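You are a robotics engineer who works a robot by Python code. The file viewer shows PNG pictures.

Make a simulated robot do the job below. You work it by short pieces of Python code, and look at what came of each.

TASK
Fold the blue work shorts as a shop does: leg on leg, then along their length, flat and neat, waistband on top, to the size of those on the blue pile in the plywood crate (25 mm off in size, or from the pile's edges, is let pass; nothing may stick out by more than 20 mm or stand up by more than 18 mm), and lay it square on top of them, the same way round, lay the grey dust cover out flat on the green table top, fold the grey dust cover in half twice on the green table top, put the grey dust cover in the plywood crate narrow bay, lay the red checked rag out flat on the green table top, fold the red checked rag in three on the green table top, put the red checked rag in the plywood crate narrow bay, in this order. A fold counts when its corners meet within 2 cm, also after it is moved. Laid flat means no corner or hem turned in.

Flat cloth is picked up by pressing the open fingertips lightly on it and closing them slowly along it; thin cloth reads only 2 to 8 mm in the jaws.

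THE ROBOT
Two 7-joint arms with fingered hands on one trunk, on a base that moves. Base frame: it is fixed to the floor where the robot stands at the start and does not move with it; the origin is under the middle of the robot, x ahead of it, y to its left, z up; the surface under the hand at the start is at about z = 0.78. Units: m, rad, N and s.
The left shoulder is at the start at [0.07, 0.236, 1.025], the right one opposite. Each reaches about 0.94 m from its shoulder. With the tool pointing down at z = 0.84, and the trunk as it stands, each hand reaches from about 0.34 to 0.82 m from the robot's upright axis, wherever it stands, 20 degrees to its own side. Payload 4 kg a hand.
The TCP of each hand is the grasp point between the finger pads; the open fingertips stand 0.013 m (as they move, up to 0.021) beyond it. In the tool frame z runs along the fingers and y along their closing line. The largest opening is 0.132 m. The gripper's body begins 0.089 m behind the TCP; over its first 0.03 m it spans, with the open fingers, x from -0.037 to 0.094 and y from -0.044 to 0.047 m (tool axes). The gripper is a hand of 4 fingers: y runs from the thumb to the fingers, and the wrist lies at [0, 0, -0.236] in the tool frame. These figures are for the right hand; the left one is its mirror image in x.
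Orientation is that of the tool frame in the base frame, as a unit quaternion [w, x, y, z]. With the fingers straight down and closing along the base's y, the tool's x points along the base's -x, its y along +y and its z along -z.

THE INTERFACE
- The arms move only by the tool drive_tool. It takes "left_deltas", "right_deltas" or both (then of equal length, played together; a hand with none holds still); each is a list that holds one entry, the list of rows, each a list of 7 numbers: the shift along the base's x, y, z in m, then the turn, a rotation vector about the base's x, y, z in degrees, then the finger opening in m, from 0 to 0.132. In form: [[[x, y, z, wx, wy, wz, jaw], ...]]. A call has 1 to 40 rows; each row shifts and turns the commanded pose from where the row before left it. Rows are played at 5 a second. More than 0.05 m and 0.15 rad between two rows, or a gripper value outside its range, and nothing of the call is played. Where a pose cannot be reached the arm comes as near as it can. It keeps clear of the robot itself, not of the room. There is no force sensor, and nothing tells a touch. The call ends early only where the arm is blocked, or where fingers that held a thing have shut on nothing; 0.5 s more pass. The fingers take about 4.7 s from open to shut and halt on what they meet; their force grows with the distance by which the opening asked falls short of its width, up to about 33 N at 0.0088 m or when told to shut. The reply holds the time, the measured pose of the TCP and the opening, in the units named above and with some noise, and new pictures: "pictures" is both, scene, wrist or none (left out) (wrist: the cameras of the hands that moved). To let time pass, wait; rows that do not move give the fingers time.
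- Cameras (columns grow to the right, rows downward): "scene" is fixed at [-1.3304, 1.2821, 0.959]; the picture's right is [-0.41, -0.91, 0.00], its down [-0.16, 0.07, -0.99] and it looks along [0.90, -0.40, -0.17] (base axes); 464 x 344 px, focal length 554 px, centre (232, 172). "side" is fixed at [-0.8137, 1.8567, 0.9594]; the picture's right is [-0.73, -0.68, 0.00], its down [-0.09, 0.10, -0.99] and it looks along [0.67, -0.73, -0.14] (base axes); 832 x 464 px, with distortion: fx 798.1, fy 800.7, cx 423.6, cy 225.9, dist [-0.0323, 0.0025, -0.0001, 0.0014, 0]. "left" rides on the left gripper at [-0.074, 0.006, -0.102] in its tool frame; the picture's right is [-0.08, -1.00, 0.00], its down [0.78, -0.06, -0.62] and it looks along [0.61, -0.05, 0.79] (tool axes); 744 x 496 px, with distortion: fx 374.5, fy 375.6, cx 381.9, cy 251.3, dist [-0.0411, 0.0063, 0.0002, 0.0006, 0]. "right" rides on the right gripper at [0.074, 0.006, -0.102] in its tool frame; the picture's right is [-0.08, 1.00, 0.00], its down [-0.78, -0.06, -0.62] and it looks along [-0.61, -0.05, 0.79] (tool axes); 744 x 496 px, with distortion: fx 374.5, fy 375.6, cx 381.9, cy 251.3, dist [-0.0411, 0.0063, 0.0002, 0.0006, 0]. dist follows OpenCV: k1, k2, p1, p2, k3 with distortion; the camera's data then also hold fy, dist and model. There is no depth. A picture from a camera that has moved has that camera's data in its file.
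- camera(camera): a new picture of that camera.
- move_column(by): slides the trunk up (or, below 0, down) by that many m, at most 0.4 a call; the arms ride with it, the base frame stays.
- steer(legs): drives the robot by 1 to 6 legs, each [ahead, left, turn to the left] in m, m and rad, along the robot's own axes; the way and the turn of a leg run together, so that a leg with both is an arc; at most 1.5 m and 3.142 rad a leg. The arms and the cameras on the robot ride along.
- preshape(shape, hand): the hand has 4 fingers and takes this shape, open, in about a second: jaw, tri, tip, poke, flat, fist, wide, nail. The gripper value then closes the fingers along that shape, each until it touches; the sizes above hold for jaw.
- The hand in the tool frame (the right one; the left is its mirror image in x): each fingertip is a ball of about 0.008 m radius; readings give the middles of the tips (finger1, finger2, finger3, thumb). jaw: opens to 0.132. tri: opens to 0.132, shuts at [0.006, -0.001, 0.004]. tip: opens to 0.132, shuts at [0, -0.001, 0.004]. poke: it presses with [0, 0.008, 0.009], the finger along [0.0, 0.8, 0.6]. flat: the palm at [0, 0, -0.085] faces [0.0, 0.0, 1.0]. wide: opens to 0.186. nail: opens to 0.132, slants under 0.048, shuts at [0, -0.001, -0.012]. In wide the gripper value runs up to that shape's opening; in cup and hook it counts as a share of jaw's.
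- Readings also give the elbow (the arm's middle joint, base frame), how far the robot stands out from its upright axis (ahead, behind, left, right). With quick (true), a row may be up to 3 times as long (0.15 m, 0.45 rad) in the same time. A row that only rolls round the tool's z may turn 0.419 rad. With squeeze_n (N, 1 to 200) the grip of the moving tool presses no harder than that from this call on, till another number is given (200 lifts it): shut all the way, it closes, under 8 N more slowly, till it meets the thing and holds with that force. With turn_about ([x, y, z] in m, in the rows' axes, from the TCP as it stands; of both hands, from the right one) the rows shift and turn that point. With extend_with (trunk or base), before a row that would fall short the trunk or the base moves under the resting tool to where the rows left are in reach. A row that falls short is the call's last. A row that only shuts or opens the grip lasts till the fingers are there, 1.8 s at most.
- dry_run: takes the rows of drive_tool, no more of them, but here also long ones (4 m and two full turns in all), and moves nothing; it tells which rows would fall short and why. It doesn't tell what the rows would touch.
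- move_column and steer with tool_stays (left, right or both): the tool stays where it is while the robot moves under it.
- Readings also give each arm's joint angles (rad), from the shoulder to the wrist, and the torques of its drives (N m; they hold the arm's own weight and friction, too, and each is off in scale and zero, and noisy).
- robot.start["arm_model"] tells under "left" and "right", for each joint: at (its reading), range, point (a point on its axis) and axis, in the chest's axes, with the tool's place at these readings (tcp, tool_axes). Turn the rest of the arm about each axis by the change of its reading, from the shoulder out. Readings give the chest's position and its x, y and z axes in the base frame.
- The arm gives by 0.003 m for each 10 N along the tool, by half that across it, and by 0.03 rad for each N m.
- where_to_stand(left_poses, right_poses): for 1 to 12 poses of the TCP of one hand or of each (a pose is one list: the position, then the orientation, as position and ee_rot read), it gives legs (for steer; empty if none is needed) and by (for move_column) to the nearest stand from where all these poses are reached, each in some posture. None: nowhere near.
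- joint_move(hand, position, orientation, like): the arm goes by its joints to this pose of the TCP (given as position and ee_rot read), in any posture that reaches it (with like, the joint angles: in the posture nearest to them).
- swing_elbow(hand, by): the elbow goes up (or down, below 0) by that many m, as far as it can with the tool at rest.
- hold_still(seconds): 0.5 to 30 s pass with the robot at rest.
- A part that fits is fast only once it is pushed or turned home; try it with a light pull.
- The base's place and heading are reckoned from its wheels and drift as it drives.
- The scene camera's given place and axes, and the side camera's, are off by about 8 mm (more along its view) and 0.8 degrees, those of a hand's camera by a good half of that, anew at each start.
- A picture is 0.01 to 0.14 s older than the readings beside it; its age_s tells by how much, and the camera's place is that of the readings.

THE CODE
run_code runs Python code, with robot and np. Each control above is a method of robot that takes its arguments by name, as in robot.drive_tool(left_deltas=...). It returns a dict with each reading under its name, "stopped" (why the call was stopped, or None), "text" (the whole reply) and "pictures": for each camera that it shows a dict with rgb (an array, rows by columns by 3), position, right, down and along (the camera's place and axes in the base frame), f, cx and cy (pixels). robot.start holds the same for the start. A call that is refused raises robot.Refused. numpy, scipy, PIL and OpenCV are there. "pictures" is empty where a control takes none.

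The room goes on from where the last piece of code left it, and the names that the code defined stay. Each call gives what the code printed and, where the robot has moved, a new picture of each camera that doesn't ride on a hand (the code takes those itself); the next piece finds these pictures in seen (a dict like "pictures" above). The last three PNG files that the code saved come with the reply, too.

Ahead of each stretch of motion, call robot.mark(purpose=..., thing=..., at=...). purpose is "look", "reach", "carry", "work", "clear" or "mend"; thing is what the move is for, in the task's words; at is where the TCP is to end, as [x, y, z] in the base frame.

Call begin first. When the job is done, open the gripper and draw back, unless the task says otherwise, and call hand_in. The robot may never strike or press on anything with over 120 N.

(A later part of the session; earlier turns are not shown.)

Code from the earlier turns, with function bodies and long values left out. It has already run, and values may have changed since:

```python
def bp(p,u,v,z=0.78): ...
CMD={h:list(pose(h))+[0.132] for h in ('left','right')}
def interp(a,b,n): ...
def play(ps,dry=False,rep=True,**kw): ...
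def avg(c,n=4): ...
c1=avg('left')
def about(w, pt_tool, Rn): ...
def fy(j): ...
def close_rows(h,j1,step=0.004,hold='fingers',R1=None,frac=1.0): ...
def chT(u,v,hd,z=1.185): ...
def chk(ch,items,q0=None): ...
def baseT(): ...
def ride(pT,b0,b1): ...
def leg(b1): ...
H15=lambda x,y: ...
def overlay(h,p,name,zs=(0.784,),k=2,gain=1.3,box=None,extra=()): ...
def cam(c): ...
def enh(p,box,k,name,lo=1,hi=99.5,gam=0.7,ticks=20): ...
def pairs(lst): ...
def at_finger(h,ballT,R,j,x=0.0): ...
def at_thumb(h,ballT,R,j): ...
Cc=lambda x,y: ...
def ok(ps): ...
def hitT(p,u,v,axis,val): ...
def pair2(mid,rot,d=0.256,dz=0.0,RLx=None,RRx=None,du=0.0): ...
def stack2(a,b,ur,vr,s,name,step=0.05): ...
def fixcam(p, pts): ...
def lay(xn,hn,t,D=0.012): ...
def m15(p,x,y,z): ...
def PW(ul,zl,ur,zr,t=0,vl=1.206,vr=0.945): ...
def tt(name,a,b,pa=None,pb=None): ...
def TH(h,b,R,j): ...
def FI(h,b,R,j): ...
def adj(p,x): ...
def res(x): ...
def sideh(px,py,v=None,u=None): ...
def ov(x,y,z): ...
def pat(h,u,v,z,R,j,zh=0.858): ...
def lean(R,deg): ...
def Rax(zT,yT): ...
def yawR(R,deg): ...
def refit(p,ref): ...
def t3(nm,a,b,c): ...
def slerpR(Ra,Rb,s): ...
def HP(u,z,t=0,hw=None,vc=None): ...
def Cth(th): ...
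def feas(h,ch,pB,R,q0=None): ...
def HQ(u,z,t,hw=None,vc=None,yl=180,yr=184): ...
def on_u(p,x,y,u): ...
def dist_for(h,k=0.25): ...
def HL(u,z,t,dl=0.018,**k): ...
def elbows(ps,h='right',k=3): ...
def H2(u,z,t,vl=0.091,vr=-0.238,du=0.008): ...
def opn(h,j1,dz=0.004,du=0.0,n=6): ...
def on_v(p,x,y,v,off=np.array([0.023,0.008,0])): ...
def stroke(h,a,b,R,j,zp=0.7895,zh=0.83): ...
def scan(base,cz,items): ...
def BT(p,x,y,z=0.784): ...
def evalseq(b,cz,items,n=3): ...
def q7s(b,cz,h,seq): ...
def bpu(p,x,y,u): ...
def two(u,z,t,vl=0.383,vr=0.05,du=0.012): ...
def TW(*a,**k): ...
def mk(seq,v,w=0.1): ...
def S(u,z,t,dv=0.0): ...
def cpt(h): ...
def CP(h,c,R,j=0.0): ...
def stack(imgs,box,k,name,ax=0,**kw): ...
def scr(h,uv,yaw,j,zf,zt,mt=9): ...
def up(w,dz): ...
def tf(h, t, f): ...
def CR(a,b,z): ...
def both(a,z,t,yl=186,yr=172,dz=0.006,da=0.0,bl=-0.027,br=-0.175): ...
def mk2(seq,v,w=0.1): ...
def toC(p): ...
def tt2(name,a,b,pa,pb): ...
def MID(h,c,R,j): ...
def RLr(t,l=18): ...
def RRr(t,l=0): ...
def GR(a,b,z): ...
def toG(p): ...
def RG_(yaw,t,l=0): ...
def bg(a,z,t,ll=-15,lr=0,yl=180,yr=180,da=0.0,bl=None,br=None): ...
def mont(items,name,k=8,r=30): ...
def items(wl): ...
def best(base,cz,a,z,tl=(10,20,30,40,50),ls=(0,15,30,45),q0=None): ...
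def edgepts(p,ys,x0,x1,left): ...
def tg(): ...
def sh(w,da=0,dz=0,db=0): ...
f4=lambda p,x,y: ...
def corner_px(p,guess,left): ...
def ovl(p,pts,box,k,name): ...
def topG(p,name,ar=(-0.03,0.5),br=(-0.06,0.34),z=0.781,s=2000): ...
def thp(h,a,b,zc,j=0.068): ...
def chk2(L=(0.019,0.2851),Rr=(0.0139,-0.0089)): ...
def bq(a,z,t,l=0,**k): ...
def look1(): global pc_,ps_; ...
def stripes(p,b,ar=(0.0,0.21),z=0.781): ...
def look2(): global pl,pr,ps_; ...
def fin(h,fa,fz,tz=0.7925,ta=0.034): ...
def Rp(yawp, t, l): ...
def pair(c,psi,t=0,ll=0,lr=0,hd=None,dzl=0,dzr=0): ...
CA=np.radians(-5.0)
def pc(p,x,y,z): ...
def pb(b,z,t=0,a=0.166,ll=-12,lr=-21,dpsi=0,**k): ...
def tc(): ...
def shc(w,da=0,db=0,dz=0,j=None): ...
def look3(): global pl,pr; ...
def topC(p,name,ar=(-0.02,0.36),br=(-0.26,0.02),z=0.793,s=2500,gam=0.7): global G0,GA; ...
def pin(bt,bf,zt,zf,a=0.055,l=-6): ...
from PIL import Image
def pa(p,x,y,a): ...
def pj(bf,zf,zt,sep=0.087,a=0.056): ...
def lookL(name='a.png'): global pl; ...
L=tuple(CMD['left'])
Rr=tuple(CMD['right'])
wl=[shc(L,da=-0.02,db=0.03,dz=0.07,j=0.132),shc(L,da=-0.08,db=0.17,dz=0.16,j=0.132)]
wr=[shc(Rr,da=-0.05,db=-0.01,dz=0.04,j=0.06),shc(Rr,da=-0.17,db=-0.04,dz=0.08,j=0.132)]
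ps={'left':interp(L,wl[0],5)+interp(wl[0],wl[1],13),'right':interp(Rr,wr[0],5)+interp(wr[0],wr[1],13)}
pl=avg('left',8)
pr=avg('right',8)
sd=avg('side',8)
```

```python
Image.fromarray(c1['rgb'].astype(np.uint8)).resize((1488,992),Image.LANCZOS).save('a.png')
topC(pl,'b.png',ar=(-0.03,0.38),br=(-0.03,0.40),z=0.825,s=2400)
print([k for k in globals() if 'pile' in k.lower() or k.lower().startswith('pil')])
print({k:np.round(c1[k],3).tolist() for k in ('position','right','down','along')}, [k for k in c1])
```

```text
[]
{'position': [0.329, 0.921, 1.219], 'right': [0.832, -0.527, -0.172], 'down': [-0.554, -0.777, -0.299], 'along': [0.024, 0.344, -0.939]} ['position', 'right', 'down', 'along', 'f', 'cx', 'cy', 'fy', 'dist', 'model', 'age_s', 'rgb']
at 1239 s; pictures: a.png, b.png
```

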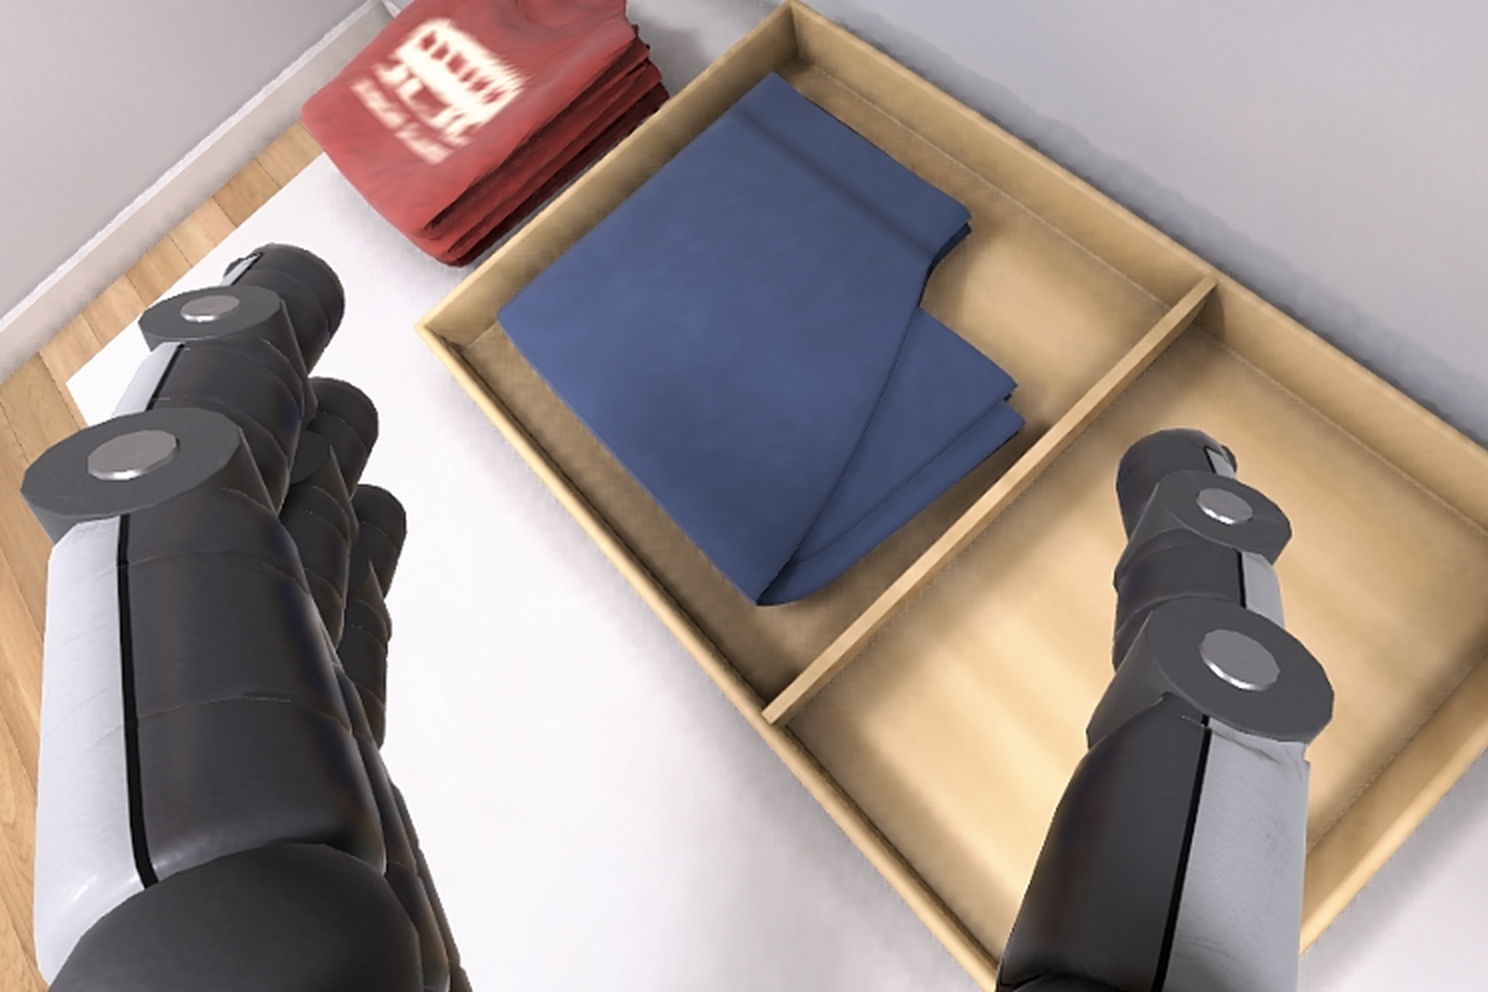

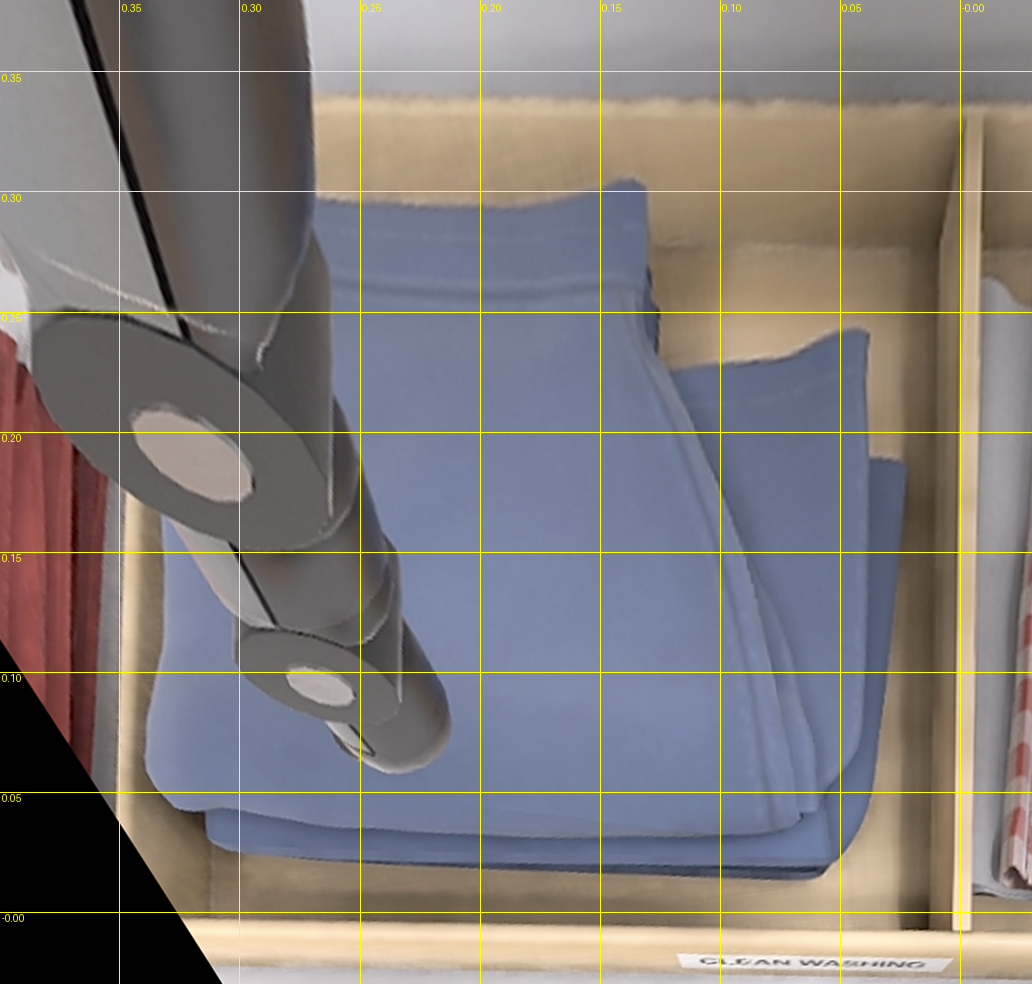

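```python
def frame(p,n,f,z=0.815):
    A=np.array(bp(p,*n,z))[:2]; Bq=np.array(bp(p,*f,z))[:2]; ea=(Bq-A)/np.linalg.norm(Bq-A); eb=np.array([-ea[1],ea[0]])
    print('divider length',np.linalg.norm(Bq-A).round(4))
    return lambda x,y,z:np.round([(np.array(bp(p,x,y,z))[:2]-A)@ea,(np.array(bp(p,x,y,z))[:2]-A)@eb],3)
F1=frame(c1,(385,358),(605.5,142.5)); F2=frame(pl,(325.5,102),(327,360))
for n,(x,y) in dict(foldL=(249,157.5),foldM=(315,231),foldR=(379,301),waistL=(387.5,36),waistM=(440,72),waistR=(485,106.5),leg=(509,191),leg2=(512,212),rimL=(215,164)).items(): print('pile',n,F1(x/1,y/1,0.803),F1(x,y,0.81))
for n,(x,y) in dict(foldL=(690,212),foldM=(550,177),foldR=(415,163),sideL=(714,228),sideL2=(670,282),waistM=(530,378),waistR=(431,366),leg=(361,321),legside=(372,197),pfoldM=(550,165),pleg=(350,286)).items(): print('top',n,F2(x,y,0.803),F2(x,y,0.815),F2(x,y,0.825))
```

```text
divider length 0.3485
divider length 0.3481
pile foldL [0.038 0.33 ] [0.038 0.323]
pile foldM [0.036 0.174] [0.037 0.17 ]
pile foldR [0.036 0.052] [0.036 0.051]
pile waistL [0.307 0.332] [0.302 0.326]
pile waistM [0.308 0.226] [0.303 0.221]
pile waistR [0.304 0.142] [0.3   0.139]
pile leg [0.235 0.04 ] [0.232 0.039]
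pile leg2 [0.217 0.02 ] [0.214 0.019]
pile rimL [-0.003  0.362] [-0.003  0.355]
top foldL [0.054 0.33 ] [0.048 0.321] [0.044 0.313]
top foldM [0.042 0.2  ] [0.036 0.195] [0.032 0.192]
top foldR [0.047 0.08 ] [0.042 0.08 ] [0.037 0.08 ]
top sideL [0.066 0.359] [0.06  0.349] [0.055 0.34 ]
top sideL2 [0.134 0.356] [0.125 0.346] [0.118 0.337]
top waistM [0.326 0.276] [0.31  0.268] [0.297 0.262]
top waistR [0.337 0.143] [0.321 0.141] [0.307 0.139]
top leg [0.27  0.042] [0.256 0.043] [0.245 0.045]
top legside [0.089 0.043] [0.082 0.045] [0.076 0.046]
top pfoldM [0.031 0.196] [0.026 0.191] [0.022 0.188]
top pleg [0.212 0.026] [0.201 0.028] [0.191 0.03 ]
at 1239 s; pictures: none, as the robot has not moved
```

Request:
hand_in()

```text
Handed in.
```

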